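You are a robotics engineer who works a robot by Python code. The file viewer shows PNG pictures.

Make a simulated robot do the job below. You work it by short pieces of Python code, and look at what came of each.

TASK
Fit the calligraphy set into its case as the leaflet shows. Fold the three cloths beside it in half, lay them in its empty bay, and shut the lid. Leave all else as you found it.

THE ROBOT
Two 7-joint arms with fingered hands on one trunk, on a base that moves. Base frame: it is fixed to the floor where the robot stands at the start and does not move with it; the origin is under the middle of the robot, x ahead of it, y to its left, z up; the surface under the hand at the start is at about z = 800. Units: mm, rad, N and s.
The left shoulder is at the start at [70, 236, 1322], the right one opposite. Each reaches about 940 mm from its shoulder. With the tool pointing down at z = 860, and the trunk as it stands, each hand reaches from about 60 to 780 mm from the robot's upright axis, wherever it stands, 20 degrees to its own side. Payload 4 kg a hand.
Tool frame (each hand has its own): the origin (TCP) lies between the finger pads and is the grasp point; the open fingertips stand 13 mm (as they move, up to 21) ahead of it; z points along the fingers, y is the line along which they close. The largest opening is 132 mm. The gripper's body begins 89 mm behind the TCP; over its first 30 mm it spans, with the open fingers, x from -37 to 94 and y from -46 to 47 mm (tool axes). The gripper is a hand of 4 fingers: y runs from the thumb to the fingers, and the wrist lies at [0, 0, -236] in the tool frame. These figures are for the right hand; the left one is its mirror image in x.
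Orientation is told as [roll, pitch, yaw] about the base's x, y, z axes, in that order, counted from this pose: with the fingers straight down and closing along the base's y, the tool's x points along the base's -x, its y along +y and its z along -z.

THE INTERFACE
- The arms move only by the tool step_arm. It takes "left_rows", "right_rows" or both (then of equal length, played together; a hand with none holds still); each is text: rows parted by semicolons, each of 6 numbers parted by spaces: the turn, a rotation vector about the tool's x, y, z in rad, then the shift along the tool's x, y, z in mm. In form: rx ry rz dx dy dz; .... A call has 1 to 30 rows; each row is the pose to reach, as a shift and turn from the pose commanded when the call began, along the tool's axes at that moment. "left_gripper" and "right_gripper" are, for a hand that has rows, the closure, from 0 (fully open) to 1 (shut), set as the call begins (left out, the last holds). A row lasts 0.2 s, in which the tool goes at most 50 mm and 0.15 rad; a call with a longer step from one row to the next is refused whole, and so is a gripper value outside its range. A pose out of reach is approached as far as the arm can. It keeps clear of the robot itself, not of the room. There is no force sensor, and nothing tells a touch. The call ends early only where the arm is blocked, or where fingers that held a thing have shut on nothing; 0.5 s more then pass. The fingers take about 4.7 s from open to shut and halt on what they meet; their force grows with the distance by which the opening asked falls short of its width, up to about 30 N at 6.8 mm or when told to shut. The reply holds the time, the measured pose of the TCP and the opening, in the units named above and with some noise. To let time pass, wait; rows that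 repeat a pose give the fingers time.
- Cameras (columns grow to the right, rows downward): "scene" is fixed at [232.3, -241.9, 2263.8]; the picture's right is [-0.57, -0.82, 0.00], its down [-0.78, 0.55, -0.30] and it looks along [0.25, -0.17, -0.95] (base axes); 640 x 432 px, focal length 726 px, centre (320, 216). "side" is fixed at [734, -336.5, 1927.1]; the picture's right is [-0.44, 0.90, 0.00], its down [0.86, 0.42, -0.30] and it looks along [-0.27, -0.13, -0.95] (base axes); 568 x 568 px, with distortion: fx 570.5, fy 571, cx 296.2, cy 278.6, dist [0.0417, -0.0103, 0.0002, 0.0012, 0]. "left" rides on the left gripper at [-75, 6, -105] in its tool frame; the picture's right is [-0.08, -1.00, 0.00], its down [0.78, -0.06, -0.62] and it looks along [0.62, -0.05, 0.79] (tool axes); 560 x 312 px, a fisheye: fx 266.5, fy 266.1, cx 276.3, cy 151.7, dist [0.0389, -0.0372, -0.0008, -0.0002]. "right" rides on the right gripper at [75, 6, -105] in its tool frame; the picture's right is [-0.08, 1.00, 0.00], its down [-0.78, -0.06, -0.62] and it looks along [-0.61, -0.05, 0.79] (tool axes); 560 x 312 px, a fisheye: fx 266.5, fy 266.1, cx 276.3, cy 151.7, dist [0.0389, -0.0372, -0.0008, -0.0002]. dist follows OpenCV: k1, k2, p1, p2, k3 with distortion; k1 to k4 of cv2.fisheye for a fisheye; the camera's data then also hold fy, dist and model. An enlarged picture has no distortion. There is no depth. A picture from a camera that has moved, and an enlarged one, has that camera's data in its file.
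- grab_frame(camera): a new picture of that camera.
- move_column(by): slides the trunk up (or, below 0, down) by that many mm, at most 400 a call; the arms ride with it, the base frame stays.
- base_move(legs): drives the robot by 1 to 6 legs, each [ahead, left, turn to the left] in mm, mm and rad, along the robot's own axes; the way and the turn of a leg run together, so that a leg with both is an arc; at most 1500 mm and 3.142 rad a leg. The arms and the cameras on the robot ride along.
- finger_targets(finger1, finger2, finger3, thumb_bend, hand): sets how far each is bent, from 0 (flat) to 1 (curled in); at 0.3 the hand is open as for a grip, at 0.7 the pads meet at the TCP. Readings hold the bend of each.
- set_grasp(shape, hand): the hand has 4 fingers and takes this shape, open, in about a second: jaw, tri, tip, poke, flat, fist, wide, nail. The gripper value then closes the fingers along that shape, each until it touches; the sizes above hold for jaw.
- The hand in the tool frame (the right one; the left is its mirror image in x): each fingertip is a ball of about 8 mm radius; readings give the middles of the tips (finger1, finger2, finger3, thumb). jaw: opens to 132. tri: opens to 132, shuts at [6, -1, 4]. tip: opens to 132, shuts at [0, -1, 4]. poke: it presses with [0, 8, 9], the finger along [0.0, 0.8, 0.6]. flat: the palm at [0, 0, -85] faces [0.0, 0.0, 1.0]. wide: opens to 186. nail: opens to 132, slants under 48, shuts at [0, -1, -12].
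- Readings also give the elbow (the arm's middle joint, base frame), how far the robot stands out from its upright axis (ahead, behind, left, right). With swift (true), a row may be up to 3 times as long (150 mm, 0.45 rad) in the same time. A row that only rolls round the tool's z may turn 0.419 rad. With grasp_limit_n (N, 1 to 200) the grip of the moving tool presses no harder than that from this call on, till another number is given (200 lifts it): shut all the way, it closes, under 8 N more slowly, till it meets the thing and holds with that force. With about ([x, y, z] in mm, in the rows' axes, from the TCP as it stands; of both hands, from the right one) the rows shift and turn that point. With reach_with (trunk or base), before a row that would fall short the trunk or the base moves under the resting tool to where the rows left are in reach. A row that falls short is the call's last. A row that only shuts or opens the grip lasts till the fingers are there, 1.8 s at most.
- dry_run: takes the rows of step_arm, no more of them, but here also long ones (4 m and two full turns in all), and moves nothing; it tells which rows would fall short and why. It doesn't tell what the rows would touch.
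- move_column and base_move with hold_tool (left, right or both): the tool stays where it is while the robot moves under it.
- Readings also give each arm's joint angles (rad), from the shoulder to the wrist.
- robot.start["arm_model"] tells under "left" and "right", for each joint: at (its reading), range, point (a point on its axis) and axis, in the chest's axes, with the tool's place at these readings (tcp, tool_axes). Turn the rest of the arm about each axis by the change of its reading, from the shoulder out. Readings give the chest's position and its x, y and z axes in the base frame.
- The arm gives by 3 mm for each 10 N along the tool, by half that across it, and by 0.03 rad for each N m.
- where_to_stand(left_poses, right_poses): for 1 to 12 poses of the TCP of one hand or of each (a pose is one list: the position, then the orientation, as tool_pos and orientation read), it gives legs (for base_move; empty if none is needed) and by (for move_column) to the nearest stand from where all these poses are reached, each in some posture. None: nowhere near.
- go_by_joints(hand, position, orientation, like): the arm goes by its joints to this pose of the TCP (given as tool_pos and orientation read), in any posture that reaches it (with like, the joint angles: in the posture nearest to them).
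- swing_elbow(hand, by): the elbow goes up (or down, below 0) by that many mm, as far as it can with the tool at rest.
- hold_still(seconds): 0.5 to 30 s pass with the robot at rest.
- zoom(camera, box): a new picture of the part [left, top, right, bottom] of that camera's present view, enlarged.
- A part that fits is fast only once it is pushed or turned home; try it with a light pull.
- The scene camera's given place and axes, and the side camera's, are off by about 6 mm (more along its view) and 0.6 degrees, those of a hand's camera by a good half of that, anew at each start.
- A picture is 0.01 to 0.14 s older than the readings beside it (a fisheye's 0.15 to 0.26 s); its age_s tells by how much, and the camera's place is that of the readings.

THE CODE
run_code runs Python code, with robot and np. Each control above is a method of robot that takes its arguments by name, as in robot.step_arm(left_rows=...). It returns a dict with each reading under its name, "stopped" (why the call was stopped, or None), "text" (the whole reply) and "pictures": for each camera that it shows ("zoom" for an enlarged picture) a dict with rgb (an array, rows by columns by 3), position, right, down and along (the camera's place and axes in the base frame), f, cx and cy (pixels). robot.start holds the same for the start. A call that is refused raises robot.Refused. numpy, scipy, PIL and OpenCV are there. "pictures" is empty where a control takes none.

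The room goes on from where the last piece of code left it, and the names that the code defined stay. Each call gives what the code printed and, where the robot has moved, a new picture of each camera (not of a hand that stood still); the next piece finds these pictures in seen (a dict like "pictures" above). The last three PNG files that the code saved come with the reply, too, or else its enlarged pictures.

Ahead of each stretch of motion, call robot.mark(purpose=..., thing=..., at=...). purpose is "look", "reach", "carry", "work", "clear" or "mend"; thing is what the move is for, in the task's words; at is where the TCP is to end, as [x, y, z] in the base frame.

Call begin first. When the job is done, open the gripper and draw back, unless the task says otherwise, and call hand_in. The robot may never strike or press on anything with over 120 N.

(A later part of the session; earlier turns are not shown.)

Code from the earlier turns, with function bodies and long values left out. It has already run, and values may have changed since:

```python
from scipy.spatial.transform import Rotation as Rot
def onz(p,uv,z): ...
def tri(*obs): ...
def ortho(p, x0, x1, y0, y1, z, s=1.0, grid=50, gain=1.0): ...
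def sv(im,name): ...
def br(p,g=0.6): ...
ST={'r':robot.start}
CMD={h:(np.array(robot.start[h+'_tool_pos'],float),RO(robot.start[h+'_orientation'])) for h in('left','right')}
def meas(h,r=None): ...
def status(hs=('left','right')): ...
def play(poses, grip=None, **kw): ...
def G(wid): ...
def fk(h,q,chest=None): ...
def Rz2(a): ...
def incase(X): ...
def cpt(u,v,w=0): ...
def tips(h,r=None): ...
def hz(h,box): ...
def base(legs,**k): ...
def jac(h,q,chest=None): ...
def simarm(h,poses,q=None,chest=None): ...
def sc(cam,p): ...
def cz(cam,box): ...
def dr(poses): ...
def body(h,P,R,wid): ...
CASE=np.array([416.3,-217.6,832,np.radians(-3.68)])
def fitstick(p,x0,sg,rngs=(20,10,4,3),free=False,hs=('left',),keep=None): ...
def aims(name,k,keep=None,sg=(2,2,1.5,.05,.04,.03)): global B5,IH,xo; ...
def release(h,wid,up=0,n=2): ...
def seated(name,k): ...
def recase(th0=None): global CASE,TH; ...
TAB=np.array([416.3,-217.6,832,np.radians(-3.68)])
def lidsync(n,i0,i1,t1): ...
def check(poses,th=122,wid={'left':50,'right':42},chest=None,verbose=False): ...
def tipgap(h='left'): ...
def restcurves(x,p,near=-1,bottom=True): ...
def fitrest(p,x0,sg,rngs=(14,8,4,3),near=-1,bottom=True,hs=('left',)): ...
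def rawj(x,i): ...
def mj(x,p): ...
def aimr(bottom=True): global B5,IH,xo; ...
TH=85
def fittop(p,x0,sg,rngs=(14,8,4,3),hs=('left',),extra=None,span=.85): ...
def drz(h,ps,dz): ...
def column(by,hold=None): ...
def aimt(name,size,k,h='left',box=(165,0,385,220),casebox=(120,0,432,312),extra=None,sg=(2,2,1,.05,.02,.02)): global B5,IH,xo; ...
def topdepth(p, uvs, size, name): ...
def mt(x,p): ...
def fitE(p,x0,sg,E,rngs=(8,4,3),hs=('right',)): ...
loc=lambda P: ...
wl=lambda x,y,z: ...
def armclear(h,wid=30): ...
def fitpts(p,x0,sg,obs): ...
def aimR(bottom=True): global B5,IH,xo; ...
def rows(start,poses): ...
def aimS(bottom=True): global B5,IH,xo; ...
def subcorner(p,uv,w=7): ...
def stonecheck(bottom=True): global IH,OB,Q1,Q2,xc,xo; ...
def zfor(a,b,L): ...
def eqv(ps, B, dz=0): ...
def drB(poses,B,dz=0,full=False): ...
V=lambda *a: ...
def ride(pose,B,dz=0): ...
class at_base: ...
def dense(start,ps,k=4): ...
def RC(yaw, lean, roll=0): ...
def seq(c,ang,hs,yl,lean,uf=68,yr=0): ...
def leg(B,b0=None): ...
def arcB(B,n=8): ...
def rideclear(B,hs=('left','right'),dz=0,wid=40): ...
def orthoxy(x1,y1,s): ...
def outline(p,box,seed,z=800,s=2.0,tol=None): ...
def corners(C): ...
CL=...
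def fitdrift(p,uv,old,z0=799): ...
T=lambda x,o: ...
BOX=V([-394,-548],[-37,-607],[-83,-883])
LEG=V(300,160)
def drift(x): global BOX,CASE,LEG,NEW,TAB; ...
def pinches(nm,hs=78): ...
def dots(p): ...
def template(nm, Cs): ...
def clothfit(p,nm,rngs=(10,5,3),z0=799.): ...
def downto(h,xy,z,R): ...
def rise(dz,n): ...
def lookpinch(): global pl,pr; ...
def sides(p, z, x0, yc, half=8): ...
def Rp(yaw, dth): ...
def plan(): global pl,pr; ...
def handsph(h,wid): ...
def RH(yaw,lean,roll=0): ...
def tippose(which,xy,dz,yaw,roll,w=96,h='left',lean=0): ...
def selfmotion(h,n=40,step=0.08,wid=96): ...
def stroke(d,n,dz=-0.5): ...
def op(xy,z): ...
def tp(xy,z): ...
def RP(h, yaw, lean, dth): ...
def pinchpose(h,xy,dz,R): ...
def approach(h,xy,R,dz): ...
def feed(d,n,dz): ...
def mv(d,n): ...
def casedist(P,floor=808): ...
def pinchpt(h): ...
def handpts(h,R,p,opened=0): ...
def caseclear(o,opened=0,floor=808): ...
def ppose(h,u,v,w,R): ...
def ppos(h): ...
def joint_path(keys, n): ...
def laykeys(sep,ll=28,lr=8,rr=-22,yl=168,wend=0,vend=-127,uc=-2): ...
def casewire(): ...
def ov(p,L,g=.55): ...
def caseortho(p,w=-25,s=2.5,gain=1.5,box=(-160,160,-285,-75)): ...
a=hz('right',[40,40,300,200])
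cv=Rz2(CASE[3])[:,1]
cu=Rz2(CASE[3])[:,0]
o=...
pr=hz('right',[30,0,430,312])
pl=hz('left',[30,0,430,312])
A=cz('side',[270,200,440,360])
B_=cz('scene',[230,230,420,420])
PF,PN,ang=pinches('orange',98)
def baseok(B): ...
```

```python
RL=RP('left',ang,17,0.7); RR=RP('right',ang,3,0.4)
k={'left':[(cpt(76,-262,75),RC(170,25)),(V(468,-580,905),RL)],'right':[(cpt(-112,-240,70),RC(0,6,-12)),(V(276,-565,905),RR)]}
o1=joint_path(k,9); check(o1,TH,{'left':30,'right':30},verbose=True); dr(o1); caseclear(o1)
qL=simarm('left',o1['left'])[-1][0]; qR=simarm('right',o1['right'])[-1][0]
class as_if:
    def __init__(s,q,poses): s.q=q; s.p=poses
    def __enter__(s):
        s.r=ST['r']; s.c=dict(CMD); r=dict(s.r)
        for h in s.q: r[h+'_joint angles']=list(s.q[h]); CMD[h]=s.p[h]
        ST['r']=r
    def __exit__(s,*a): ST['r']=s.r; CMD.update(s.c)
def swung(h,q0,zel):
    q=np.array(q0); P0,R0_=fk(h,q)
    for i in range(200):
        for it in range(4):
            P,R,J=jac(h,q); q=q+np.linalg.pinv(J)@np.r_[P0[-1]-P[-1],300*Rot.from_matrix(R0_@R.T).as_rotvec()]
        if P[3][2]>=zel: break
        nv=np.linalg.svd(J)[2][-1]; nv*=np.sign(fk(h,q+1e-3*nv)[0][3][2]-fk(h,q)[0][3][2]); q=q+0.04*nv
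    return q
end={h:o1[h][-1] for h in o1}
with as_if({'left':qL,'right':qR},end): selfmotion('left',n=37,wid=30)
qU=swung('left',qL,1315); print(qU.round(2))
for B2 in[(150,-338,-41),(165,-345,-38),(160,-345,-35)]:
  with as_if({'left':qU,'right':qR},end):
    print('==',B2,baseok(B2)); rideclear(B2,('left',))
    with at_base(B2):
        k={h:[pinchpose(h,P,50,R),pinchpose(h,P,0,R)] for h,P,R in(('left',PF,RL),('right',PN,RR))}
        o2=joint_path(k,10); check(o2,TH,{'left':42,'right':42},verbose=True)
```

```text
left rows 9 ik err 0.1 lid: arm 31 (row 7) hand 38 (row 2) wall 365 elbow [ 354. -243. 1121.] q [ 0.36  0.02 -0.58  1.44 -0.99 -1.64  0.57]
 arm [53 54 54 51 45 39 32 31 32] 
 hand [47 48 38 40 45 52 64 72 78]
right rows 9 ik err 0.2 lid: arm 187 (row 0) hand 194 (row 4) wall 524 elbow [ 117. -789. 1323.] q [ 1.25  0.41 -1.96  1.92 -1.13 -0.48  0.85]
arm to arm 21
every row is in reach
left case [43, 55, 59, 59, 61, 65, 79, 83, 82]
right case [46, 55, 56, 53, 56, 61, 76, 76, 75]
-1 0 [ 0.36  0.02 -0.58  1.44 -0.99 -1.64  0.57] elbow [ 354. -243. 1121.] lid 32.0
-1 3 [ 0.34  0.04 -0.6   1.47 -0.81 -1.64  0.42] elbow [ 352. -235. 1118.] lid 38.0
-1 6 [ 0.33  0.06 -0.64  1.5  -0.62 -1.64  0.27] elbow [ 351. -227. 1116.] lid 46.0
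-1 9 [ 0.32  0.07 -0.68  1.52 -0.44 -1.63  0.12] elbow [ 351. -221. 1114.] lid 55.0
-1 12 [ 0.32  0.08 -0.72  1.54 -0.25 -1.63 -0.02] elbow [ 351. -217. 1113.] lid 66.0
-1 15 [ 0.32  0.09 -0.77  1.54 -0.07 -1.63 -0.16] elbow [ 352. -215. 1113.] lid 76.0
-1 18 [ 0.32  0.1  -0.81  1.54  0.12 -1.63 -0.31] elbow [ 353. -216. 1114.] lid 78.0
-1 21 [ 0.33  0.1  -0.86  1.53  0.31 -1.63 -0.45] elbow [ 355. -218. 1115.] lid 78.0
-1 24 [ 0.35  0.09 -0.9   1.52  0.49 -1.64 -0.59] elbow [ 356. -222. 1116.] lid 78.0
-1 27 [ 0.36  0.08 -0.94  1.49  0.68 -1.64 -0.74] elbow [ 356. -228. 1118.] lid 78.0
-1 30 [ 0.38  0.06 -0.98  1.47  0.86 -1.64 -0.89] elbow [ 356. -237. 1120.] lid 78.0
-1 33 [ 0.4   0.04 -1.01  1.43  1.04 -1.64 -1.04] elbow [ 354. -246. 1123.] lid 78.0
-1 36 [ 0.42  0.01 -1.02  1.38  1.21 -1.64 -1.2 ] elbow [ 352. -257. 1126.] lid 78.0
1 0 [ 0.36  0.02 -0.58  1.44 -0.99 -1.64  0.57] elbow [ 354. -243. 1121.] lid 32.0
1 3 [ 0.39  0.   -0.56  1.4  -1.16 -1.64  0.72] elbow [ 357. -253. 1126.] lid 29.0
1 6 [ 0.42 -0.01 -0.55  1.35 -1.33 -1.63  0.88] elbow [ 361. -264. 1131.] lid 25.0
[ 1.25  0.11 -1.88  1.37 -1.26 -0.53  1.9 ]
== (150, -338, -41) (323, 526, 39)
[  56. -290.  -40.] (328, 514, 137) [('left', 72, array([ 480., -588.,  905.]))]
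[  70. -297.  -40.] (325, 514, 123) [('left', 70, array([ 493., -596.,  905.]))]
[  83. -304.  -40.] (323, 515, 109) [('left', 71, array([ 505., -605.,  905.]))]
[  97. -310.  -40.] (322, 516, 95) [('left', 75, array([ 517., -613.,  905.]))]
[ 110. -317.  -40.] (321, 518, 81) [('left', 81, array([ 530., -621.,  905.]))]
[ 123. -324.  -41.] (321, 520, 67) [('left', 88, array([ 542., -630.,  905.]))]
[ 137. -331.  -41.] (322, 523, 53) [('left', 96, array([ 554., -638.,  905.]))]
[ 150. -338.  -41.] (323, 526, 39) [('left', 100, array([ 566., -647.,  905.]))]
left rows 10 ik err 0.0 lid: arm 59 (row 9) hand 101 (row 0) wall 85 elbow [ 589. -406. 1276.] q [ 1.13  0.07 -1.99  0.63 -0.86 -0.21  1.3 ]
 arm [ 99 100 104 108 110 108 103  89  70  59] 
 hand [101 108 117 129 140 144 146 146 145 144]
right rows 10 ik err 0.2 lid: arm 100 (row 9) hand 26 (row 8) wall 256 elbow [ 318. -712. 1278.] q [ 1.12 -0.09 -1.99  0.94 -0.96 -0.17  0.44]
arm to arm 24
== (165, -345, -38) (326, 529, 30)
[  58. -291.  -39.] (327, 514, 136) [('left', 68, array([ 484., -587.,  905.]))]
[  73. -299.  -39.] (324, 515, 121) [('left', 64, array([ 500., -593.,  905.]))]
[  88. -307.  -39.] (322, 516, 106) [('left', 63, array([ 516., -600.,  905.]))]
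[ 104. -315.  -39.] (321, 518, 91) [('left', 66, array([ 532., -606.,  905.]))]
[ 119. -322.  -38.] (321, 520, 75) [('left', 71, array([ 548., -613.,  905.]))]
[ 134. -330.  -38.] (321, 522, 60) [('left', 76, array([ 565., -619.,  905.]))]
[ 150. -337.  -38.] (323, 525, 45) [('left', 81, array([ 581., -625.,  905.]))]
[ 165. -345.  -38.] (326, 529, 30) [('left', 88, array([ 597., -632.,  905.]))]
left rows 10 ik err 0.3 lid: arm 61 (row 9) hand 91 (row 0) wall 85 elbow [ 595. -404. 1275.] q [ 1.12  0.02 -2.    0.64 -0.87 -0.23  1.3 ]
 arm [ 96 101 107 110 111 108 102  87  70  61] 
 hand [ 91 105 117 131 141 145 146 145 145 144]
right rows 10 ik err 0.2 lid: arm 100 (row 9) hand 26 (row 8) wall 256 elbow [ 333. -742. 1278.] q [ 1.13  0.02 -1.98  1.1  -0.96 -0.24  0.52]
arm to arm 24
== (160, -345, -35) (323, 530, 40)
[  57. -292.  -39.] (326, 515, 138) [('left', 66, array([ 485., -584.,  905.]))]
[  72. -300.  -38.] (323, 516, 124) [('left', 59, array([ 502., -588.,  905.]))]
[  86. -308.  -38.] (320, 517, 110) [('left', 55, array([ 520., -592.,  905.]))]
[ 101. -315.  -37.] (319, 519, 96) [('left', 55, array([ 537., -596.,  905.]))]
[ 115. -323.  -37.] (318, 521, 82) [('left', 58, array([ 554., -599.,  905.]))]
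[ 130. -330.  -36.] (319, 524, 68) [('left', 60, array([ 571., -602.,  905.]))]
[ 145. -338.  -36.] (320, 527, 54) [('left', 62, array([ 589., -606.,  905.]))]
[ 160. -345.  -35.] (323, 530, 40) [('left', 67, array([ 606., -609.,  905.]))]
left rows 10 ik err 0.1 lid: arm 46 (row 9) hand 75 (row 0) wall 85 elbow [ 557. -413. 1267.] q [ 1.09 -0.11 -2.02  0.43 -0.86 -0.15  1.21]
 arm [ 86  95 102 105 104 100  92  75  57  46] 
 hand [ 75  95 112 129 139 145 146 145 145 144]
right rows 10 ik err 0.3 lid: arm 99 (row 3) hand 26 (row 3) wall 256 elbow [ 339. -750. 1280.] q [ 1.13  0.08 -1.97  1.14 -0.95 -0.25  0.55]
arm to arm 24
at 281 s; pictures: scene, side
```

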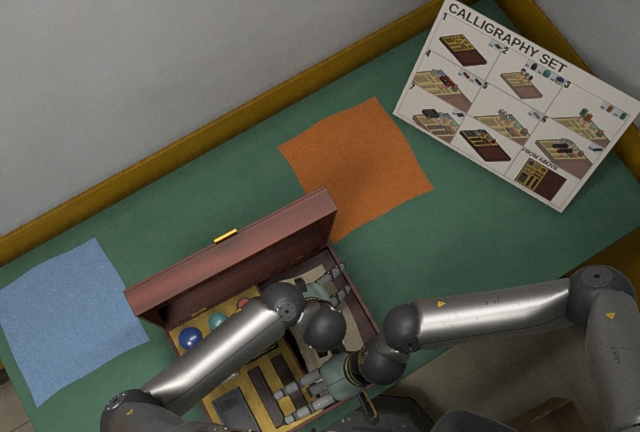

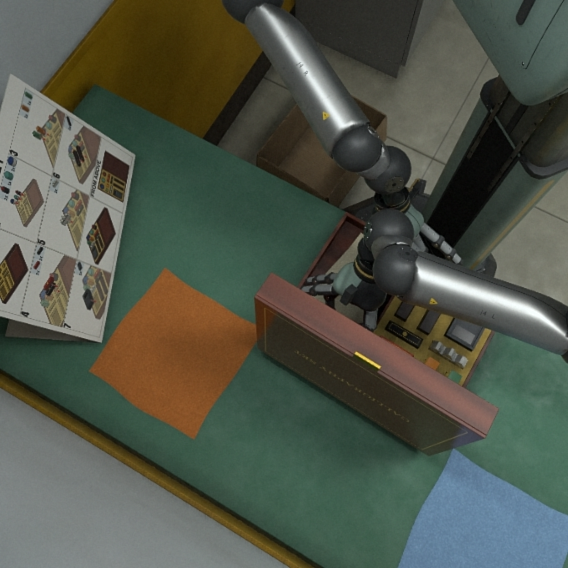

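```python
RL=RP('left',ang,20,0.7); RR=RP('right',ang,3,0.4)
k={'left':[(cpt(76,-262,75),RC(170,25)),(V(472,-545,895),RP('left',ang-3,22,0.7)),(V(480,-632,866),RL)],'right':[(cpt(-115,-240,70),RC(0,6,-12)),(V(274,-530,895),RR),(V(282,-615,866),RR)]}
o1=joint_path(k,10); check(o1,TH,{'left':30,'right':30},verbose=True); dr(o1); caseclear(o1)
qL=simarm('left',o1['left'])[-1][0]; qR=simarm('right',o1['right'])[-1][0]; end={h:o1[h][-1] for h in o1}
with as_if({'left':qL,'right':qR},end): selfmotion('left',n=37,wid=30)
```

```text
left rows 10 ik err 0.1 lid: arm 31 (row 6) hand 38 (row 2) wall 353 elbow [ 401. -291. 1163.] q [ 0.61  0.02 -0.92  1.11 -0.82 -1.38  0.67]
 arm [53 55 54 50 43 36 31 34 37 39] 
 hand [ 47  47  38  42  46  53  65  83 101 112]
right rows 10 ik err 0.3 lid: arm 188 (row 0) hand 196 (row 4) wall 525 elbow [  94. -798. 1316.] q [ 1.22  0.48 -2.    1.77 -0.99 -0.44  0.62]
arm to arm 21
every row is in reach
left case [44, 58, 59, 60, 58, 60, 69, 58, 48, 43]
right case [48, 55, 57, 52, 56, 59, 62, 53, 50, 44]
-1 0 [ 0.61  0.02 -0.92  1.11 -0.82 -1.38  0.67] elbow [ 401. -291. 1163.] lid 39.0
-1 3 [ 0.67  0.02 -0.98  1.07 -0.95 -1.32  0.84] elbow [ 411. -301. 1175.] lid 36.0
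-1 6 [ 0.73  0.02 -1.07  1.03 -1.06 -1.24  1.  ] elbow [ 421. -312. 1189.] lid 35.0
-1 9 [ 0.81  0.02 -1.18  1.   -1.13 -1.14  1.15] elbow [ 432. -324. 1205.] lid 39.0
-1 12 [ 0.88  0.01 -1.32  0.98 -1.18 -1.02  1.28] elbow [ 441. -335. 1222.] lid 47.0
-1 15 [ 0.96 -0.   -1.46  0.97 -1.19 -0.9   1.4 ] elbow [ 447. -347. 1240.] lid 58.0
-1 18 [ 1.03 -0.02 -1.61  0.97 -1.19 -0.77  1.51] elbow [ 452. -358. 1259.] lid 69.0
-1 21 [ 1.11 -0.04 -1.77  0.98 -1.17 -0.64  1.61] elbow [ 455. -370. 1277.] lid 81.0
-1 24 [ 1.18 -0.07 -1.92  1.   -1.14 -0.51  1.72] elbow [ 454. -382. 1296.] lid 93.0
-1 27 [ 1.25 -0.11 -2.07  1.02 -1.09 -0.39  1.82] elbow [ 451. -395. 1314.] lid 106.0
-1 30 [ 1.31 -0.16 -2.22  1.04 -1.03 -0.27  1.92] elbow [ 445. -407. 1332.] lid 112.0
-1 33 [ 1.37 -0.22 -2.37  1.07 -0.96 -0.16  2.03] elbow [ 436. -420. 1350.] lid 112.0
-1 36 [ 1.43 -0.28 -2.51  1.1  -0.87 -0.06  2.14] elbow [ 424. -432. 1366.] lid 112.0
1 0 [ 0.61  0.02 -0.92  1.11 -0.82 -1.38  0.67] elbow [ 401. -291. 1163.] lid 39.0
1 3 [ 0.56  0.02 -0.89  1.15 -0.67 -1.42  0.51] elbow [ 392. -282. 1153.] lid 45.0
1 6 [ 0.53  0.02 -0.87  1.18 -0.5  -1.44  0.34] elbow [ 383. -276. 1146.] lid 55.0
1 9 [ 0.49  0.02 -0.87  1.2  -0.33 -1.45  0.18] elbow [ 376. -271. 1140.] lid 65.0
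1 12 [ 0.47  0.01 -0.87  1.22 -0.16 -1.46  0.01] elbow [ 368. -268. 1136.] lid 76.0
1 15 [ 0.45 -0.   -0.88  1.22  0.02 -1.46 -0.15] elbow [ 361. -268. 1133.] lid 87.0
1 18 [ 0.44 -0.02 -0.89  1.22  0.19 -1.46 -0.31] elbow [ 354. -270. 1131.] lid 98.0
1 21 [ 0.43 -0.04 -0.89  1.2   0.37 -1.45 -0.47] elbow [ 346. -274. 1130.] lid 109.0
1 24 [ 0.42 -0.07 -0.89  1.18  0.54 -1.44 -0.64] elbow [ 336. -280. 1130.] lid 112.0
1 27 [ 0.41 -0.11 -0.87  1.14  0.7  -1.41 -0.8 ] elbow [ 326. -288. 1131.] lid 112.0
1 30 [ 0.4  -0.16 -0.84  1.1   0.85 -1.37 -0.97] elbow [ 313. -298. 1133.] lid 112.0
1 33 [ 0.39 -0.22 -0.78  1.06  0.98 -1.31 -1.14] elbow [ 299. -310. 1136.] lid 112.0
1 36 [ 0.38 -0.29 -0.69  1.02  1.08 -1.22 -1.3 ] elbow [ 282. -323. 1141.] lid 112.0
at 281 s; pictures: scene, side
```

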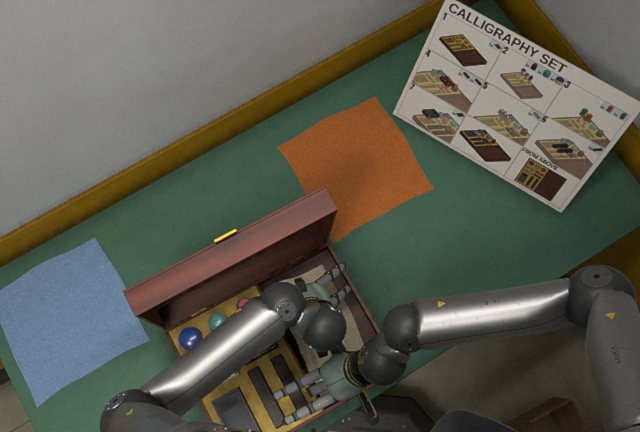

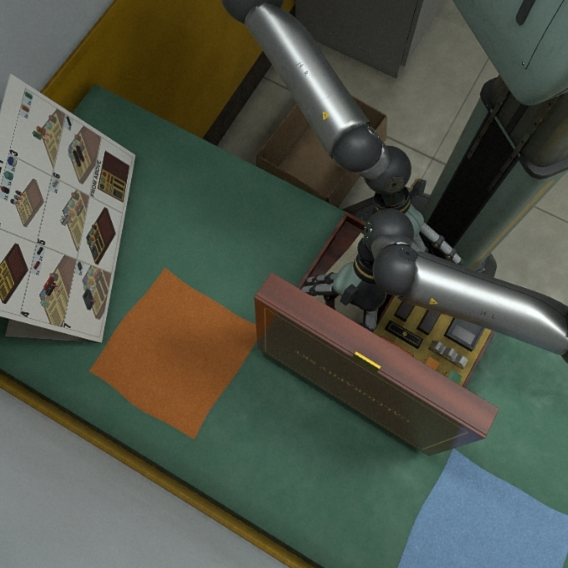

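```python
robot.mark(purpose='reach',thing='orange cloth',at=[float(PF[0]),float(PF[1]),812.])
play(o1,{'left':G(42),'right':G(42)}); status(); print(armclear('left',42))
by=1322-ST['r']['left_elbow'][2]
if by>25:
    ST['r']=robot.swing_elbow(hand='left',by=float(by)); print(ST['r']['stopped']); status(); print(armclear('left',42))
A=cz('side',[270,200,440,360]); B_=cz('scene',[230,230,420,420]); sv(np.hstack([caseortho(A),caseortho(B_)]),'b.png')
```

```text
left [ 480.  -632.4  865.5] [  0.5  20.  175.4] w 42.4 err [ 0.  -0.4 -0.5] [ 0.2 -0.  -0. ] elbow [396.0, -286.0, 1157.1] q [0.583, 0.033, -0.897, 1.157, -0.792, -1.405, 0.635]
right [ 282.3 -614.7  865.1] [ 0.9 -3.  -4.8] w 42.1 err [ 0.3  0.3 -0.9] [ 0.5 -0.1 -0.3] elbow [93.9, -800.9, 1313.9] q [1.222, 0.473, -1.997, 1.785, -0.993, -0.447, 0.642]
t 284.2 chest [43.9, -286.7, 1436.2] base [42.7, -283.7, -0.686] stopped None
40.078769204404864
None
left [ 479.5 -632.3  865.7] [  0.5  19.9 175.5] w 42.4 err [-0.5 -0.3 -0.3] [0.2 0.1 0.1] elbow [455.0, -395.8, 1319.1] q [1.271, -0.101, -2.089, 1.066, -1.093, -0.382, 1.857]
right [ 281.9 -615.   865. ] [ 0.9 -3.  -4.8] w 42.1 err [-0.1  0.  -1. ] [ 0.5 -0.1 -0.3] elbow [93.9, -800.9, 1313.9] q [1.223, 0.473, -1.997, 1.787, -0.997, -0.447, 0.644]
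t 286.4 chest [43.5, -287.7, 1435.5] base [42.7, -283.6, -0.684] stopped None
108.0448455810677
at 286 s; pictures: scene, right, left, side, b.png
```

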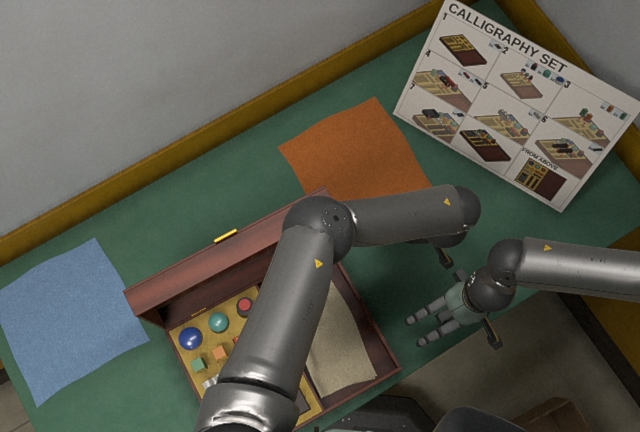

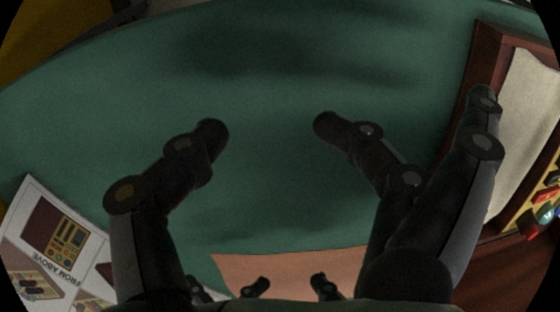

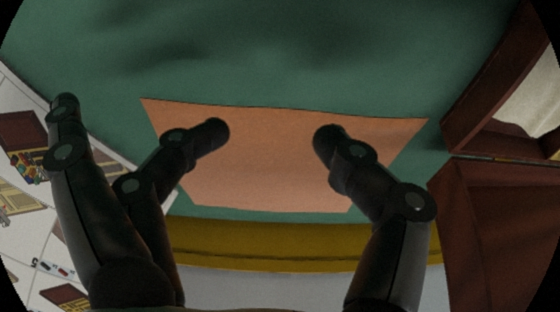

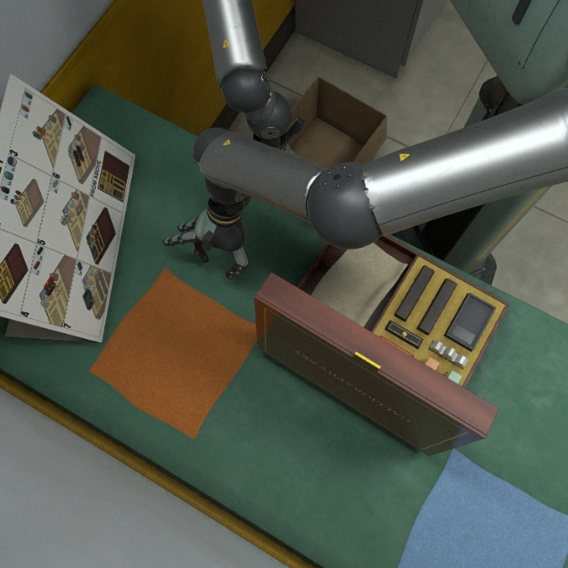

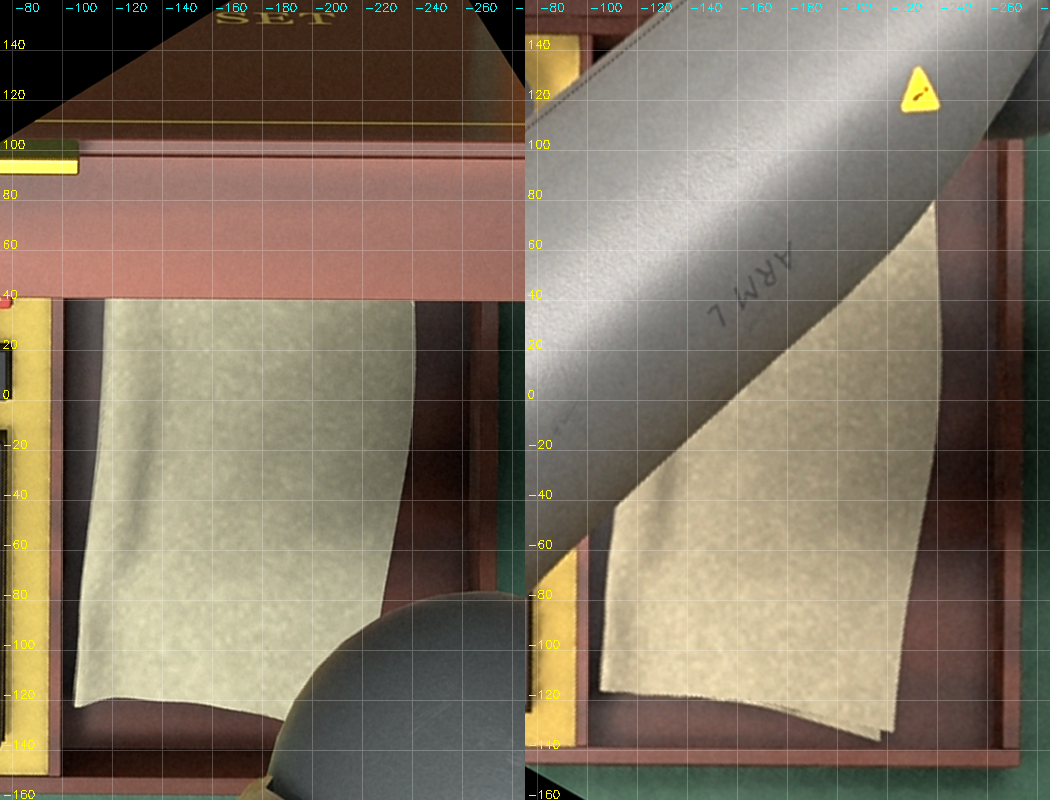

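```python
B2=(162,-344,-38.5); mn=rideclear(B2); assert mn>40
robot.mark(purpose='reach',thing='orange cloth',at=[float(PF[0]),float(PF[1]),812.])
off={h:CMD[h][0]-meas(h)[0] for h in CMD}
r=base([leg(B2)]); status()
pr=hz('right',[130,100,430,312]); pl=hz('left',[60,0,500,312]); sv(np.hstack([br(pl),br(pr)]),'a.png')
```

```text
[  58. -291.  -39.] (327, 514, 137) [('left', 102, array([ 494., -637.,  868.])), ('right', 203, array([ 296., -620.,  866.]))]
[  72. -299.  -39.] (324, 515, 122) [('left', 98, array([ 510., -644.,  868.])), ('right', 190, array([ 311., -627.,  866.]))]
[  87. -306.  -39.] (322, 516, 107) [('left', 95, array([ 525., -651.,  868.])), ('right', 177, array([ 327., -635.,  866.]))]
[ 102. -314.  -39.] (321, 517, 92) [('left', 94, array([ 541., -658.,  868.])), ('right', 165, array([ 342., -642.,  866.]))]
[ 117. -322.  -39.] (320, 520, 77) [('left', 95, array([ 556., -665.,  868.])), ('right', 154, array([ 358., -649.,  866.]))]
[ 132. -329.  -39.] (321, 522, 62) [('left', 97, array([ 571., -672.,  868.])), ('right', 143, array([ 373., -656.,  866.]))]
[ 147. -337.  -39.] (322, 525, 47) [('left', 99, array([ 587., -678.,  868.])), ('right', 134, array([ 388., -663.,  866.]))]
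[ 162. -344.  -38.] (325, 529, 32) [('left', 102, array([ 602., -685.,  868.])), ('right', 127, array([ 404., -670.,  866.]))]
None [ 160.3   -341.8     -0.669]
left [ 604.5 -686.4  865.1] [  0.6  20.  176.3] w 42.4 err [0. 0. 0.] [ 0.1 -0.  -0. ] elbow [577.0, -450.9, 1319.1] q [1.267, -0.099, -2.087, 1.07, -1.094, -0.389, 1.859]
right [ 407.2 -672.   864.8] [ 0.9 -3.  -4. ] w 42.1 err [0. 0. 0.] [ 0.5 -0.  -0.3] elbow [219.9, -861.1, 1314.1] q [1.222, 0.473, -1.997, 1.789, -0.995, -0.447, 0.644]
t 288.5 chest [165.3, -348.0, 1435.7] base [160.3, -341.8, -0.669] stopped None
at 288 s; pictures: scene, right, left, side, a.png
```

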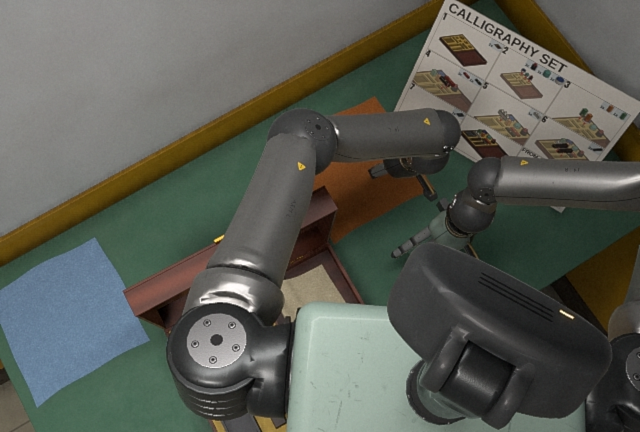

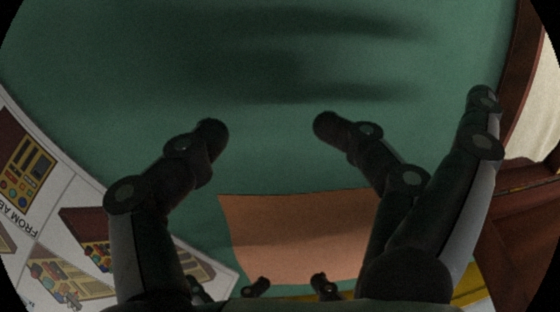

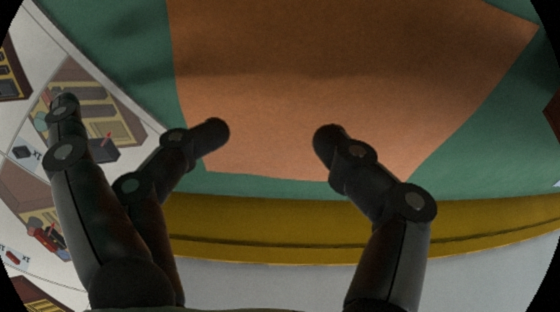

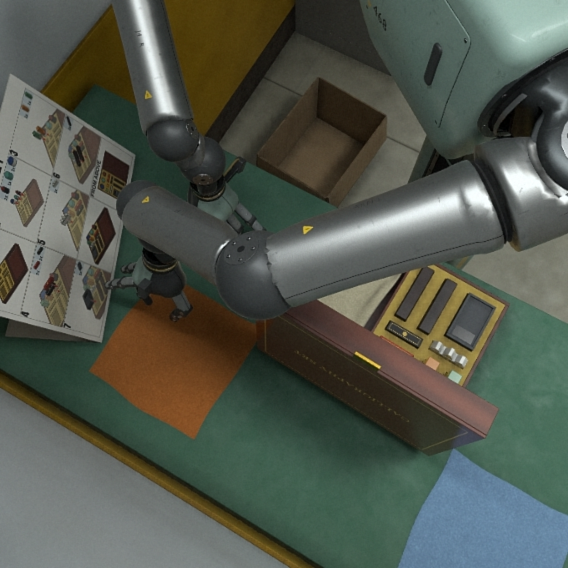

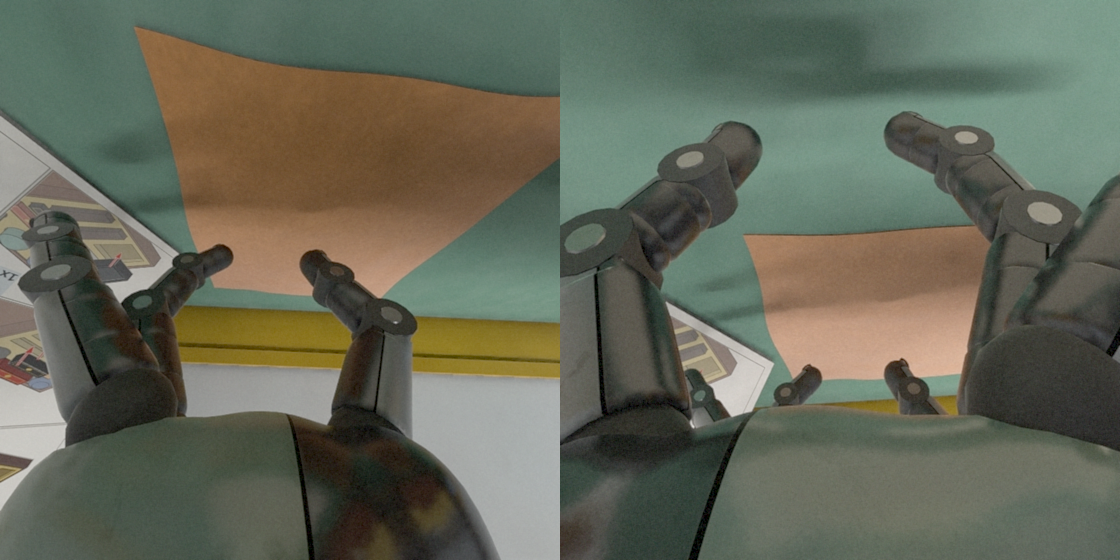

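```python
pl=hz('left',[60,0,540,312]); fL,i1=clothfit(pl,'orange',rngs=(14,8,4,3),z0=797); fR,i2=clothfit(pr,'orange',rngs=(14,8,4,3),z0=799); sv(np.hstack([i1,i2]),'c.png')
print(fL(PF),fR(PN))
tL=fL(PF); tR=fR(PN)
assert np.linalg.norm(tL[:2]-PF)<15 and np.linalg.norm(tR[:2]-PN)<15
k={'left':[pinchpose('left',tL,15,RL)],'right':[pinchpose('right',tR,15,RR)]}
o2=joint_path(k,7); check(o2,TH,{'left':42,'right':42},verbose=True); dr(o2); caseclear(o2)
```

```text
orange n 52 shift [ 1.8 -7.3] deg -0.45 z 797.3 rms 0.17
orange n 60 shift [ 0.4 -1.3] deg 0.18 z 800.1 rms 0.16
[ 751.64849015 -645.08750846  797.29907395] [ 555.08704259 -621.62169368  800.09928277]
left rows 7 ik err 0.2 lid: arm 75 (row 6) hand 139 (row 1) wall 83 elbow [ 604. -416. 1299.] q [ 1.22  0.02 -2.2   0.78 -0.84 -0.19  1.52]
 arm [95 88 82 78 76 75 75] 
 hand [140 139 139 140 145 151 151]
right rows 7 ik err 0.2 lid: arm 101 (row 6) hand 28 (row 6) wall 255 elbow [ 331. -750. 1284.] q [ 1.15  0.02 -1.95  1.14 -1.   -0.25  0.54]
arm to arm 22
every row is in reach
left case [40, 33, 26, 19, 12, 7, 5]
right case [39, 32, 25, 19, 12, 7, 5]
at 288 s; pictures: scene, side, c.png
```

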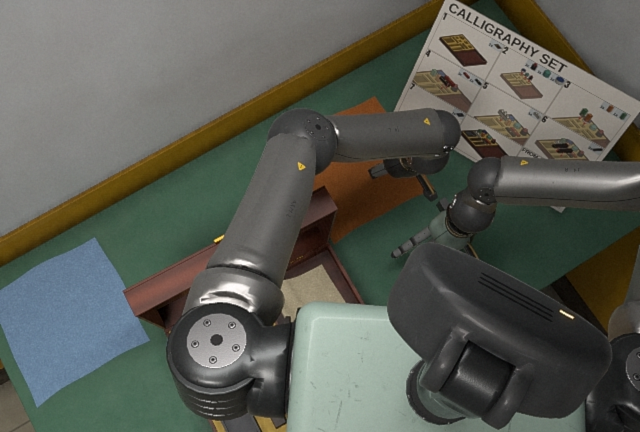

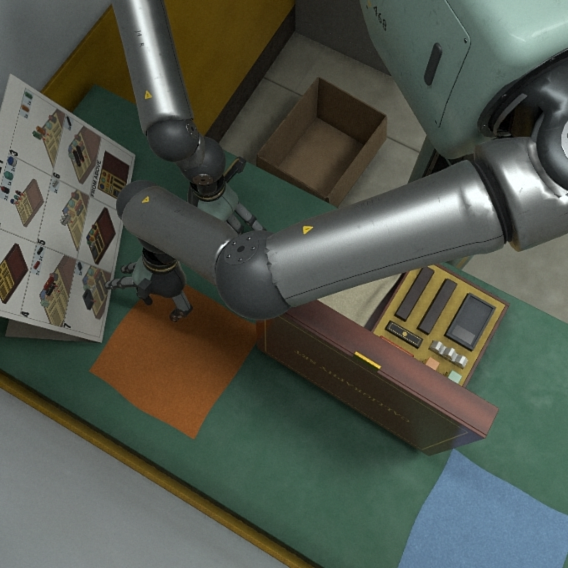

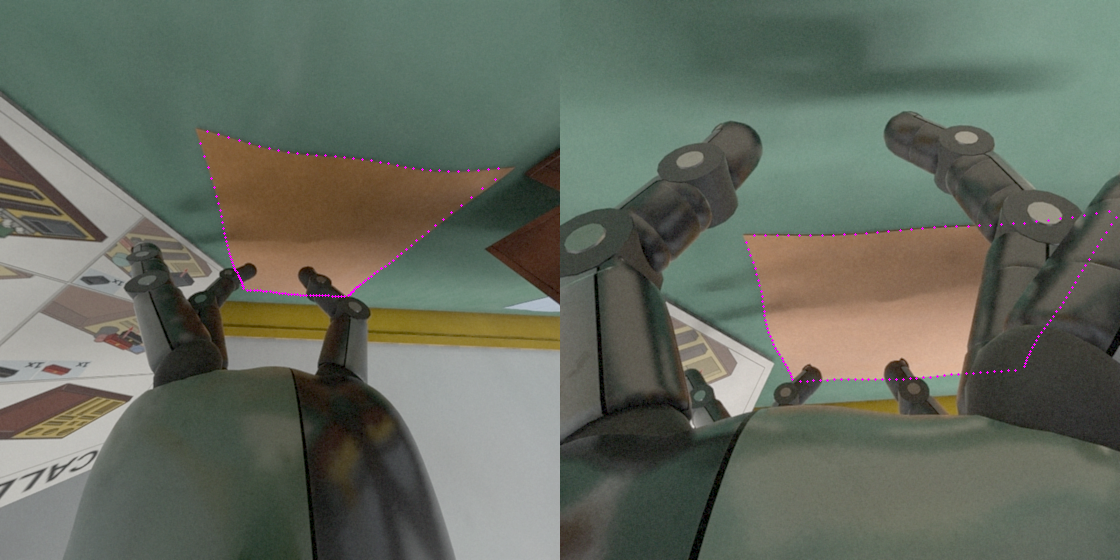

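```python
s1=sc('side',seen['side']); s2=sc('scene',seen['scene'])
bl=onz(s1,(102,341),799); bl2=onz(s2,(394,115),799); brr=onz(s1,(134,153),799)
tr=tri((s1,(10,75)),(s2,(637,110))); tr=tr[0] if isinstance(tr,tuple) else tr
print(bl.round(),bl2.round(),brr.round(),tr.round(),onz(s1,(7,336),799).round())
LF=(bl+bl2)/2+V(2,-7,0); e1=(brr-bl); W_=np.linalg.norm(e1); e1/=W_; e2=tr-brr; e2-=e1*(e2@e1); H_=np.linalg.norm(e2); e2/=H_; print(e1,e2,W_,H_)
def leafdist(P):
    d=P-LF; a=np.clip(d@e1,0,W_); b=np.clip(d@e2,0,H_); return np.linalg.norm(d-a[:,None]*e1-b[:,None]*e2,axis=1)
for dy in(0,10,20):
    for fd in(0,10,21):
        R=RP('left',ang+dy,20,0.7); p,_=pinchpose('left',tL,0,R); y=R[:,1]*[1,1,0]; c,r=handsph('left',20); C=c@R.T+p+fd*y
        print(dy,fd,(leafdist(C)-r).min().round())
```

```text
[ 708. -772.  799.] [ 708. -772.  799.] [ 321. -943.  799.] [  387. -1062.  1063.] [ 785. -944.  799.]
[-0.91518839 -0.40302631  0.        ] [ 0.18466338 -0.41933187  0.88885332] 422.75511286156944 297.48579032431496
0 0 30.0
0 10 21.0
0 21 11.0
10 0 32.0
10 10 25.0
10 21 19.0
20 0 43.0
20 10 40.0
20 21 37.0
at 288 s; pictures: none, as the robot has not moved
```

```python
RL=RP('left',ang+12,20,0.7)
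k={'left':[pinchpose('left',tL+[-3,0,0],14,RL)],'right':[pinchpose('right',tR,14,RR)]}
o2=joint_path(k,7); check(o2,TH,{'left':42,'right':42}); dr(o2)
print([(leafdist(handsph('left',42)[0]@R.T+p)-handsph('left',42)[1]).min().round() for p,R in o2['left']])
robot.mark(purpose='reach',thing='orange cloth',at=[float(tL[0]),float(tL[1]),812.])
play(o2); status(); print(armclear('left',42))
pl=hz('left',[40,0,520,312]); pr=hz('right',[40,0,520,312])
fL,i1=clothfit(pl,'orange',rngs=(14,8,4,3),z0=797); fR,i2=clothfit(pr,'orange',rngs=(14,8,4,3),z0=799); sv(np.hstack([i1,i2]),'c.png')
print(fL(PF).round(1),fR(PN).round(1),tips('left').round(1),tips('right').round(1))
```

```text
left rows 7 ik err 0.2 lid: arm 69 (row 6) hand 138 (row 1) wall 73 elbow [ 578. -434. 1285.] q [ 1.17 -0.07 -2.15  0.59 -0.94 -0.17  1.64]
right rows 7 ik err 0.2 lid: arm 101 (row 6) hand 28 (row 6) wall 255 elbow [ 331. -750. 1284.] q [ 1.15  0.02 -1.95  1.14 -1.   -0.25  0.53]
arm to arm 9
every row is in reach
[np.float64(53.0), np.float64(45.0), np.float64(38.0), np.float64(33.0), np.float64(29.0), np.float64(31.0), np.float64(36.0)]
left [ 747.1 -644.7  825.7] [   0.8   20.2 -172.6] w 42.4 err [ 0.2  0.5 -0.1] [-0.1 -0.2 -0.1] elbow [581.9, -428.0, 1286.9] q [1.171, -0.038, -2.1, 0.634, -0.946, -0.222, 1.623]
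right [ 554.8 -621.6  827.7] [ 0.7 -3.  -5.1] w 42.1 err [-0.   0.   0.6] [ 0.3 -0.  -0.6] elbow [325.1, -751.1, 1280.9] q [1.141, 0.033, -1.925, 1.15, -1.009, -0.267, 0.532]
t 290.8 chest [165.7, -346.6, 1435.4] base [160.2, -341.7, -0.669] stopped None
69.62065438147083
orange n 21 shift [-0.4 -6.3] deg -0.17 z 796.8 rms 0.26
orange n 44 shift [ 1.3 -1.4] deg 0.1 z 797.7 rms 0.24
[ 749.5 -643.7  796.8] [ 555.9 -621.6  797.7] [[ 734.  -749.   830.1]
 [ 752.  -673.7  821.4]
 [ 776.6 -743.8  846. ]
 [ 743.3 -614.7  822.5]] [[ 540.  -518.1  840.1]
 [ 558.1 -592.6  823.6]
 [ 585.9 -522.8  840.7]
 [ 552.3 -652.4  823.5]]
at 291 s; pictures: scene, right, left, side, c.png
```

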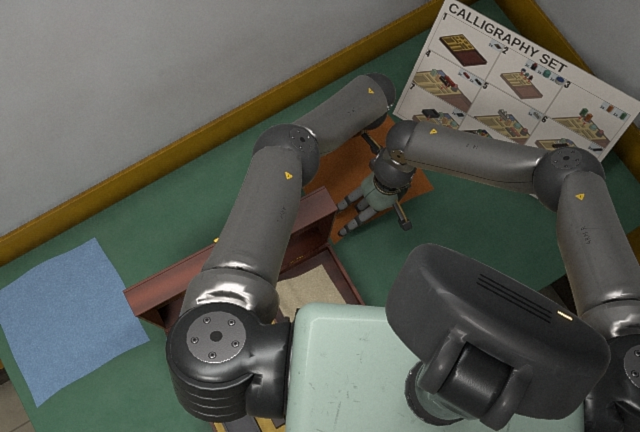

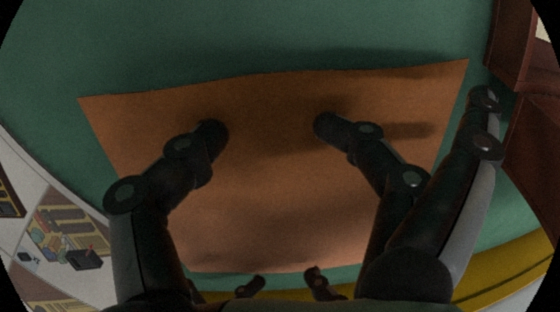

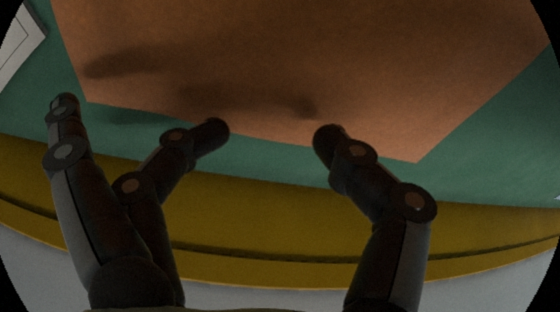

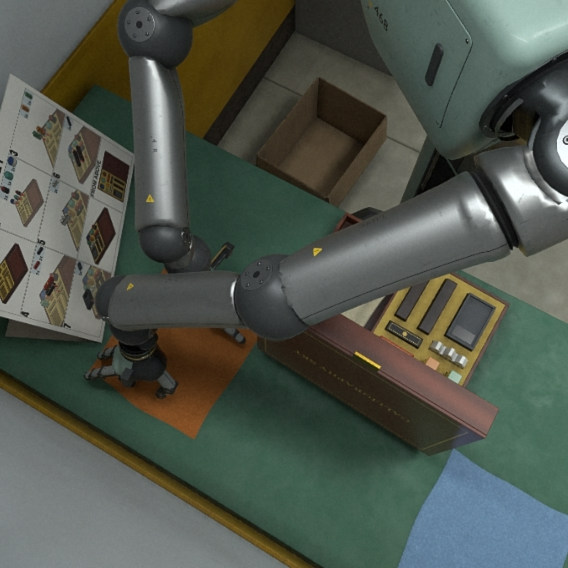

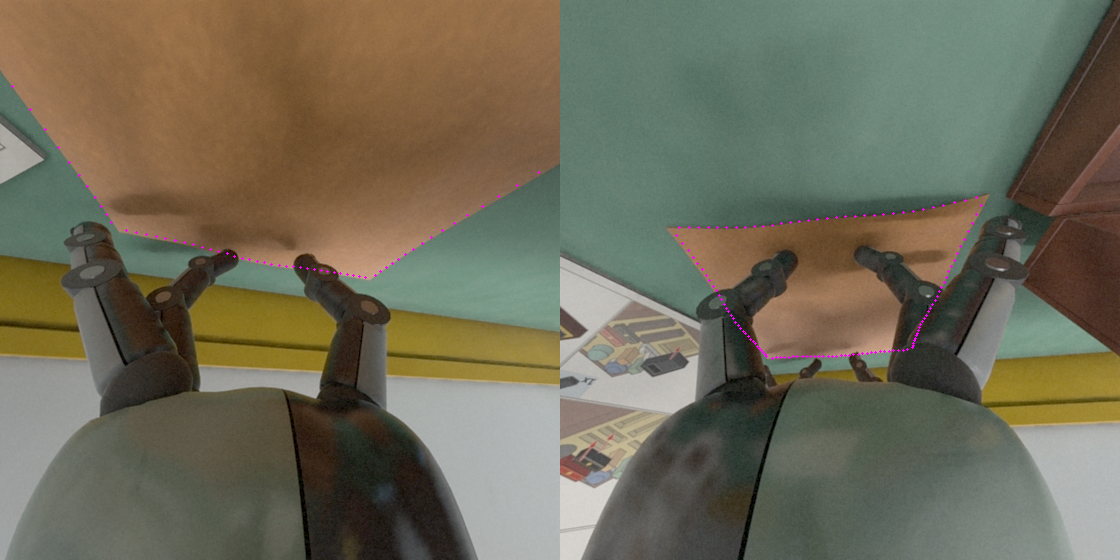

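```python
tL=fL(PF)+[-3,0,0]; tR=fR(PN)
for ll,lr,dz in[(20,3,0),(20,3,-12),(20,3,-30),(25,8,0),(25,8,-12),(28,11,-12)]:
    Rl=RP('left',ang+12,ll,0.7); Rr=RP('right',ang,lr,0.4); b=ST['r']['robot x, y, heading']
    with at_base((b[0],b[1],np.degrees(b[2])),dz):
        pl_=pinchpose('left',tL,-1,Rl); y=Rl[:,1]*[1,1,0]
        o={'left':dense(CMD['left'],[pl_,(pl_[0]+19*y,Rl)],4),'right':dense(CMD['right'],[pinchpose('right',tR,-1,Rr)],8)}
        print('==',ll,lr,dz); check(o,TH,{'left':30,'right':30})
```

```text
== 20 3 0
left rows 8 ik err 1.4 lid: arm 44 (row 7) hand 156 (row 3) wall 73 elbow [ 508. -460. 1250.] q [ 1.07 -0.27 -2.54  0.24 -0.84  0.2   1.77]
right rows 8 ik err 0.1 lid: arm 101 (row 7) hand 28 (row 2) wall 254 elbow [ 329. -741. 1273.] q [ 1.12  0.01 -1.95  1.08 -0.98 -0.25  0.49]
arm to arm -33
== 20 3 -12
left rows 8 ik err 0.3 lid: arm 46 (row 7) hand 156 (row 3) wall 72 elbow [ 518. -462. 1249.] q [ 1.07 -0.24 -2.17  0.2  -0.93 -0.04  1.49]
right rows 8 ik err 0.0 lid: arm 101 (row 7) hand 29 (row 0) wall 254 elbow [ 329. -747. 1267.] q [ 1.14  0.02 -1.93  1.12 -1.   -0.26  0.51]
arm to arm -18
== 20 3 -30
left rows 8 ik err 0.3 lid: arm 47 (row 0) hand 156 (row 3) wall 72 elbow [ 562. -447. 1256.] q [ 1.17 -0.12 -2.1   0.48 -0.97 -0.15  1.57]
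right rows 8 ik err 0.0 lid: arm 101 (row 7) hand 29 (row 7) wall 254 elbow [ 329. -756. 1259.] q [ 1.17  0.04 -1.91  1.18 -1.04 -0.26  0.54]
arm to arm -0
== 25 8 0
left rows 8 ik err 1.8 lid: arm 43 (row 7) hand 151 (row 3) wall 74 elbow [ 507. -461. 1251.] q [ 1.   -0.24 -1.78  0.13 -0.84 -0.43  1.19]
right rows 8 ik err 0.0 lid: arm 101 (row 7) hand 28 (row 1) wall 256 elbow [ 314. -760. 1271.] q [ 1.11  0.08 -1.96  1.2  -0.89 -0.34  0.5 ]
arm to arm -12
== 25 8 -12
left rows 8 ik err 0.3 lid: arm 44 (row 7) hand 151 (row 3) wall 73 elbow [ 527. -458. 1251.] q [ 1.08 -0.22 -2.15  0.32 -0.94 -0.2   1.55]
right rows 8 ik err 0.0 lid: arm 101 (row 7) hand 29 (row 0) wall 256 elbow [ 314. -766. 1266.] q [ 1.13  0.09 -1.94  1.24 -0.91 -0.35  0.52]
arm to arm -2
== 28 11 -12
left rows 8 ik err 0.3 lid: arm 42 (row 6) hand 149 (row 3) wall 74 elbow [ 523. -459. 1248.] q [ 1.07 -0.23 -2.16  0.32 -0.94 -0.26  1.57]
right rows 8 ik err 0.1 lid: arm 101 (row 7) hand 29 (row 0) wall 257 elbow [ 305. -775. 1265.] q [ 1.13  0.13 -1.95  1.3  -0.85 -0.4   0.52]
arm to arm 1
at 291 s; pictures: none, as the robot has not moved
```

```python
def closest(qL,qR,wid=30):
    o=[]
    for h,q in(('left',qL),('right',qR)):
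        P,R=fk(h,q); o.append(body(h,P,R,wid))
    D=np.linalg.norm(o[0][0][:,None]-o[1][0][None],axis=2)-o[0][1][:,None]-o[1][1][None]; i,j=np.unravel_index(D.argmin(),D.shape)
    return round(D.min()),i,j,o[0][0][i].round(),o[1][0][j].round()
print(closest(ST['r']['left_joint angles'],ST['r']['right_joint angles']))
b=ST['r']['robot x, y, heading']; c0=dict(CMD)
for B,dz,ll,lr in[((160,-342,-38.3),-45,20,3),((160,-342,-45),0,20,3),((160,-342,-45),-20,20,3),((160,-342,-45),-20,15,3),((158,-342,-48),-10,15,3),((155,-340,-52),0,15,3)]:
    Rl=RP('left',ang+12,ll,0.7); Rr=RP('right',ang,lr,0.4)
    with at_base(B,dz):
        pl_=pinchpose('left',tL,-1,Rl); y=Rl[:,1]*[1,1,0]
        o={'left':dense(CMD['left'],[c0['left'],pl_,(pl_[0]+19*y,Rl)],4),'right':dense(CMD['right'],[c0['right']],4)+dense(c0['right'],[pinchpose('right',tR,-1,Rr)],8)}
        print('==',B,baseok(B),dz,ll,lr); check(o,TH,{'left':30,'right':30}); print(closest(simarm('left',o['left'])[-1][0],simarm('right',o['right'])[-1][0]))
```

```text
(14, np.int64(16), np.int64(17), array([ 646., -622., 1147.]), array([ 546., -639., 1141.]))
== (160, -342, -38.3) (325, 527, 34) -45 20 3
left rows 12 ik err 0.3 lid: arm 43 (row 0) hand 156 (row 7) wall 72 elbow [ 579. -441. 1255.] q [ 1.21 -0.08 -2.08  0.6  -1.   -0.19  1.61]
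right rows 12 ik err 0.1 lid: arm 101 (row 11) hand 28 (row 6) wall 254 elbow [ 329. -762. 1252.] q [ 1.19  0.06 -1.9   1.23 -1.07 -0.27  0.57]
arm to arm 5
(5, np.int64(15), np.int64(17), array([ 635., -614., 1147.]), array([ 549., -641., 1124.]))
== (160, -342, -45) (325, 527, 22) 0 20 3
left rows 12 ik err 0.2 lid: arm 73 (row 11) hand 156 (row 7) wall 72 elbow [ 592. -454. 1277.] q [ 1.15  0.05 -2.09  0.63 -0.93 -0.21  1.66]
right rows 12 ik err 0.3 lid: arm 101 (row 11) hand 28 (row 6) wall 254 elbow [ 314. -710. 1271.] q [ 1.1  -0.16 -1.98  0.91 -0.98 -0.19  0.4 ]
arm to arm 14
(14, np.int64(15), np.int64(17), array([ 640., -617., 1152.]), array([ 544., -637., 1125.]))
== (160, -342, -45) (325, 527, 22) -20 20 3
left rows 12 ik err 0.1 lid: arm 73 (row 0) hand 156 (row 7) wall 72 elbow [ 609. -448. 1273.] q [ 1.2   0.1  -2.07  0.75 -0.97 -0.25  1.7 ]
right rows 12 ik err 0.2 lid: arm 101 (row 3) hand 28 (row 3) wall 254 elbow [ 314. -722. 1262.] q [ 1.14 -0.13 -1.95  0.99 -1.02 -0.21  0.44]
arm to arm 16
(19, np.int64(15), np.int64(17), array([ 646., -616., 1152.]), array([ 545., -638., 1125.]))
== (160, -342, -45) (325, 527, 22) -20 15 3
left rows 12 ik err 0.1 lid: arm 73 (row 0) hand 160 (row 3) wall 71 elbow [ 614. -444. 1275.] q [ 1.2   0.12 -2.05  0.71 -0.96 -0.14  1.64]
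right rows 12 ik err 0.2 lid: arm 101 (row 3) hand 28 (row 3) wall 254 elbow [ 314. -722. 1262.] q [ 1.14 -0.13 -1.95  0.99 -1.02 -0.21  0.44]
arm to arm 16
(35, np.int64(15), np.int64(17), array([ 661., -613., 1157.]), array([ 545., -638., 1125.]))
== (158, -342, -48) (324, 528, 19) -10 15 3
left rows 12 ik err 0.1 lid: arm 87 (row 0) hand 160 (row 3) wall 71 elbow [ 624. -448. 1283.] q [ 1.19  0.19 -2.05  0.76 -0.93 -0.16  1.67]
right rows 12 ik err 0.0 lid: arm 101 (row 11) hand 28 (row 6) wall 254 elbow [ 307. -698. 1266.] q [ 1.11 -0.23 -1.98  0.86 -1.01 -0.17  0.37]
arm to arm 17
(40, np.int64(15), np.int64(17), array([ 665., -614., 1159.]), array([ 543., -635., 1126.]))
== (155, -340, -52) (324, 527, 16) 0 15 3
left rows 12 ik err 0.1 lid: arm 100 (row 11) hand 160 (row 3) wall 71 elbow [ 634. -453. 1292.] q [ 1.18  0.29 -2.05  0.83 -0.91 -0.18  1.7 ]
right rows 12 ik err 0.1 lid: arm 101 (row 11) hand 28 (row 6) wall 254 elbow [ 300. -658. 1270.] q [ 1.06 -0.37 -2.03  0.64 -0.99 -0.1   0.27]
arm to arm 19
(45, np.int64(15), np.int64(17), array([ 668., -615., 1161.]), array([ 541., -630., 1126.]))
at 291 s; pictures: none, as the robot has not moved
```

```python
B3=(156,-340,-47.5); print(baseok(B3))
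robot.mark(purpose='reach',thing='orange cloth',at=[float(tL[0]),float(tL[1]),812.])
before={h:meas(h) for h in CMD}
r=base([leg(B3)],hold_tool='both')
for h in CMD:
    dR=meas(h)[1]@before[h][1].T; a=Rot.from_matrix(dR).as_rotvec()[2]; CMD[h]=(meas(h)[0],Rz2(a)@CMD[h][1]); print(h,(meas(h)[0]-before[h][0]).round(1),np.degrees(a).round(2))
status(); print(armclear('left',42),closest(ST['r']['left_joint angles'],ST['r']['right_joint angles']))
pl=hz('left',[40,0,520,312]); pr=hz('right',[40,0,520,312])
fL,i1=clothfit(pl,'orange',rngs=(14,8,4,3),z0=797); fR,i2=clothfit(pr,'orange',rngs=(14,8,4,3),z0=799); sv(np.hstack([i1,i2]),'c.png')
print(fL(PF).round(1),fR(PN).round(1))
```

```text
(325, 526, 22)
None [ 155.1   -343.6     -0.827]
left [2.1 4.  0.2] 0.11
right [ 3.   1.9 -0.3] 0.4
left [ 749.2 -640.7  825.9] [   0.8   19.9 -172.5] w 42.4 err [0. 0. 0.] [-0.1  0.1 -0.1] elbow [633.9, -429.7, 1304.2] q [1.222, 0.239, -2.089, 0.935, -0.942, -0.297, 1.768]
right [ 557.8 -619.7  827.4] [ 0.7 -2.8 -4.7] w 42.1 err [0. 0. 0.] [ 0.3  0.2 -0.6] elbow [306.9, -702.0, 1282.0] q [1.129, -0.213, -1.979, 0.895, -1.014, -0.164, 0.405]
t 292.9 chest [162.5, -344.7, 1435.3] base [155.1, -343.6, -0.827] stopped None
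94.18778858258995 (28, np.int64(16), np.int64(17), array([ 662., -620., 1150.]), array([ 546., -630., 1143.]))
orange n 25 shift [ 4.4 -3.6] deg 0.13 z 797.3 rms 0.24
orange n 52 shift [3.  1.5] deg 0.33 z 800.6 rms 0.21
[ 754.4 -640.5  797.3] [ 557.6 -619.1  800.6]
at 293 s; pictures: scene, left, side, c.png
```

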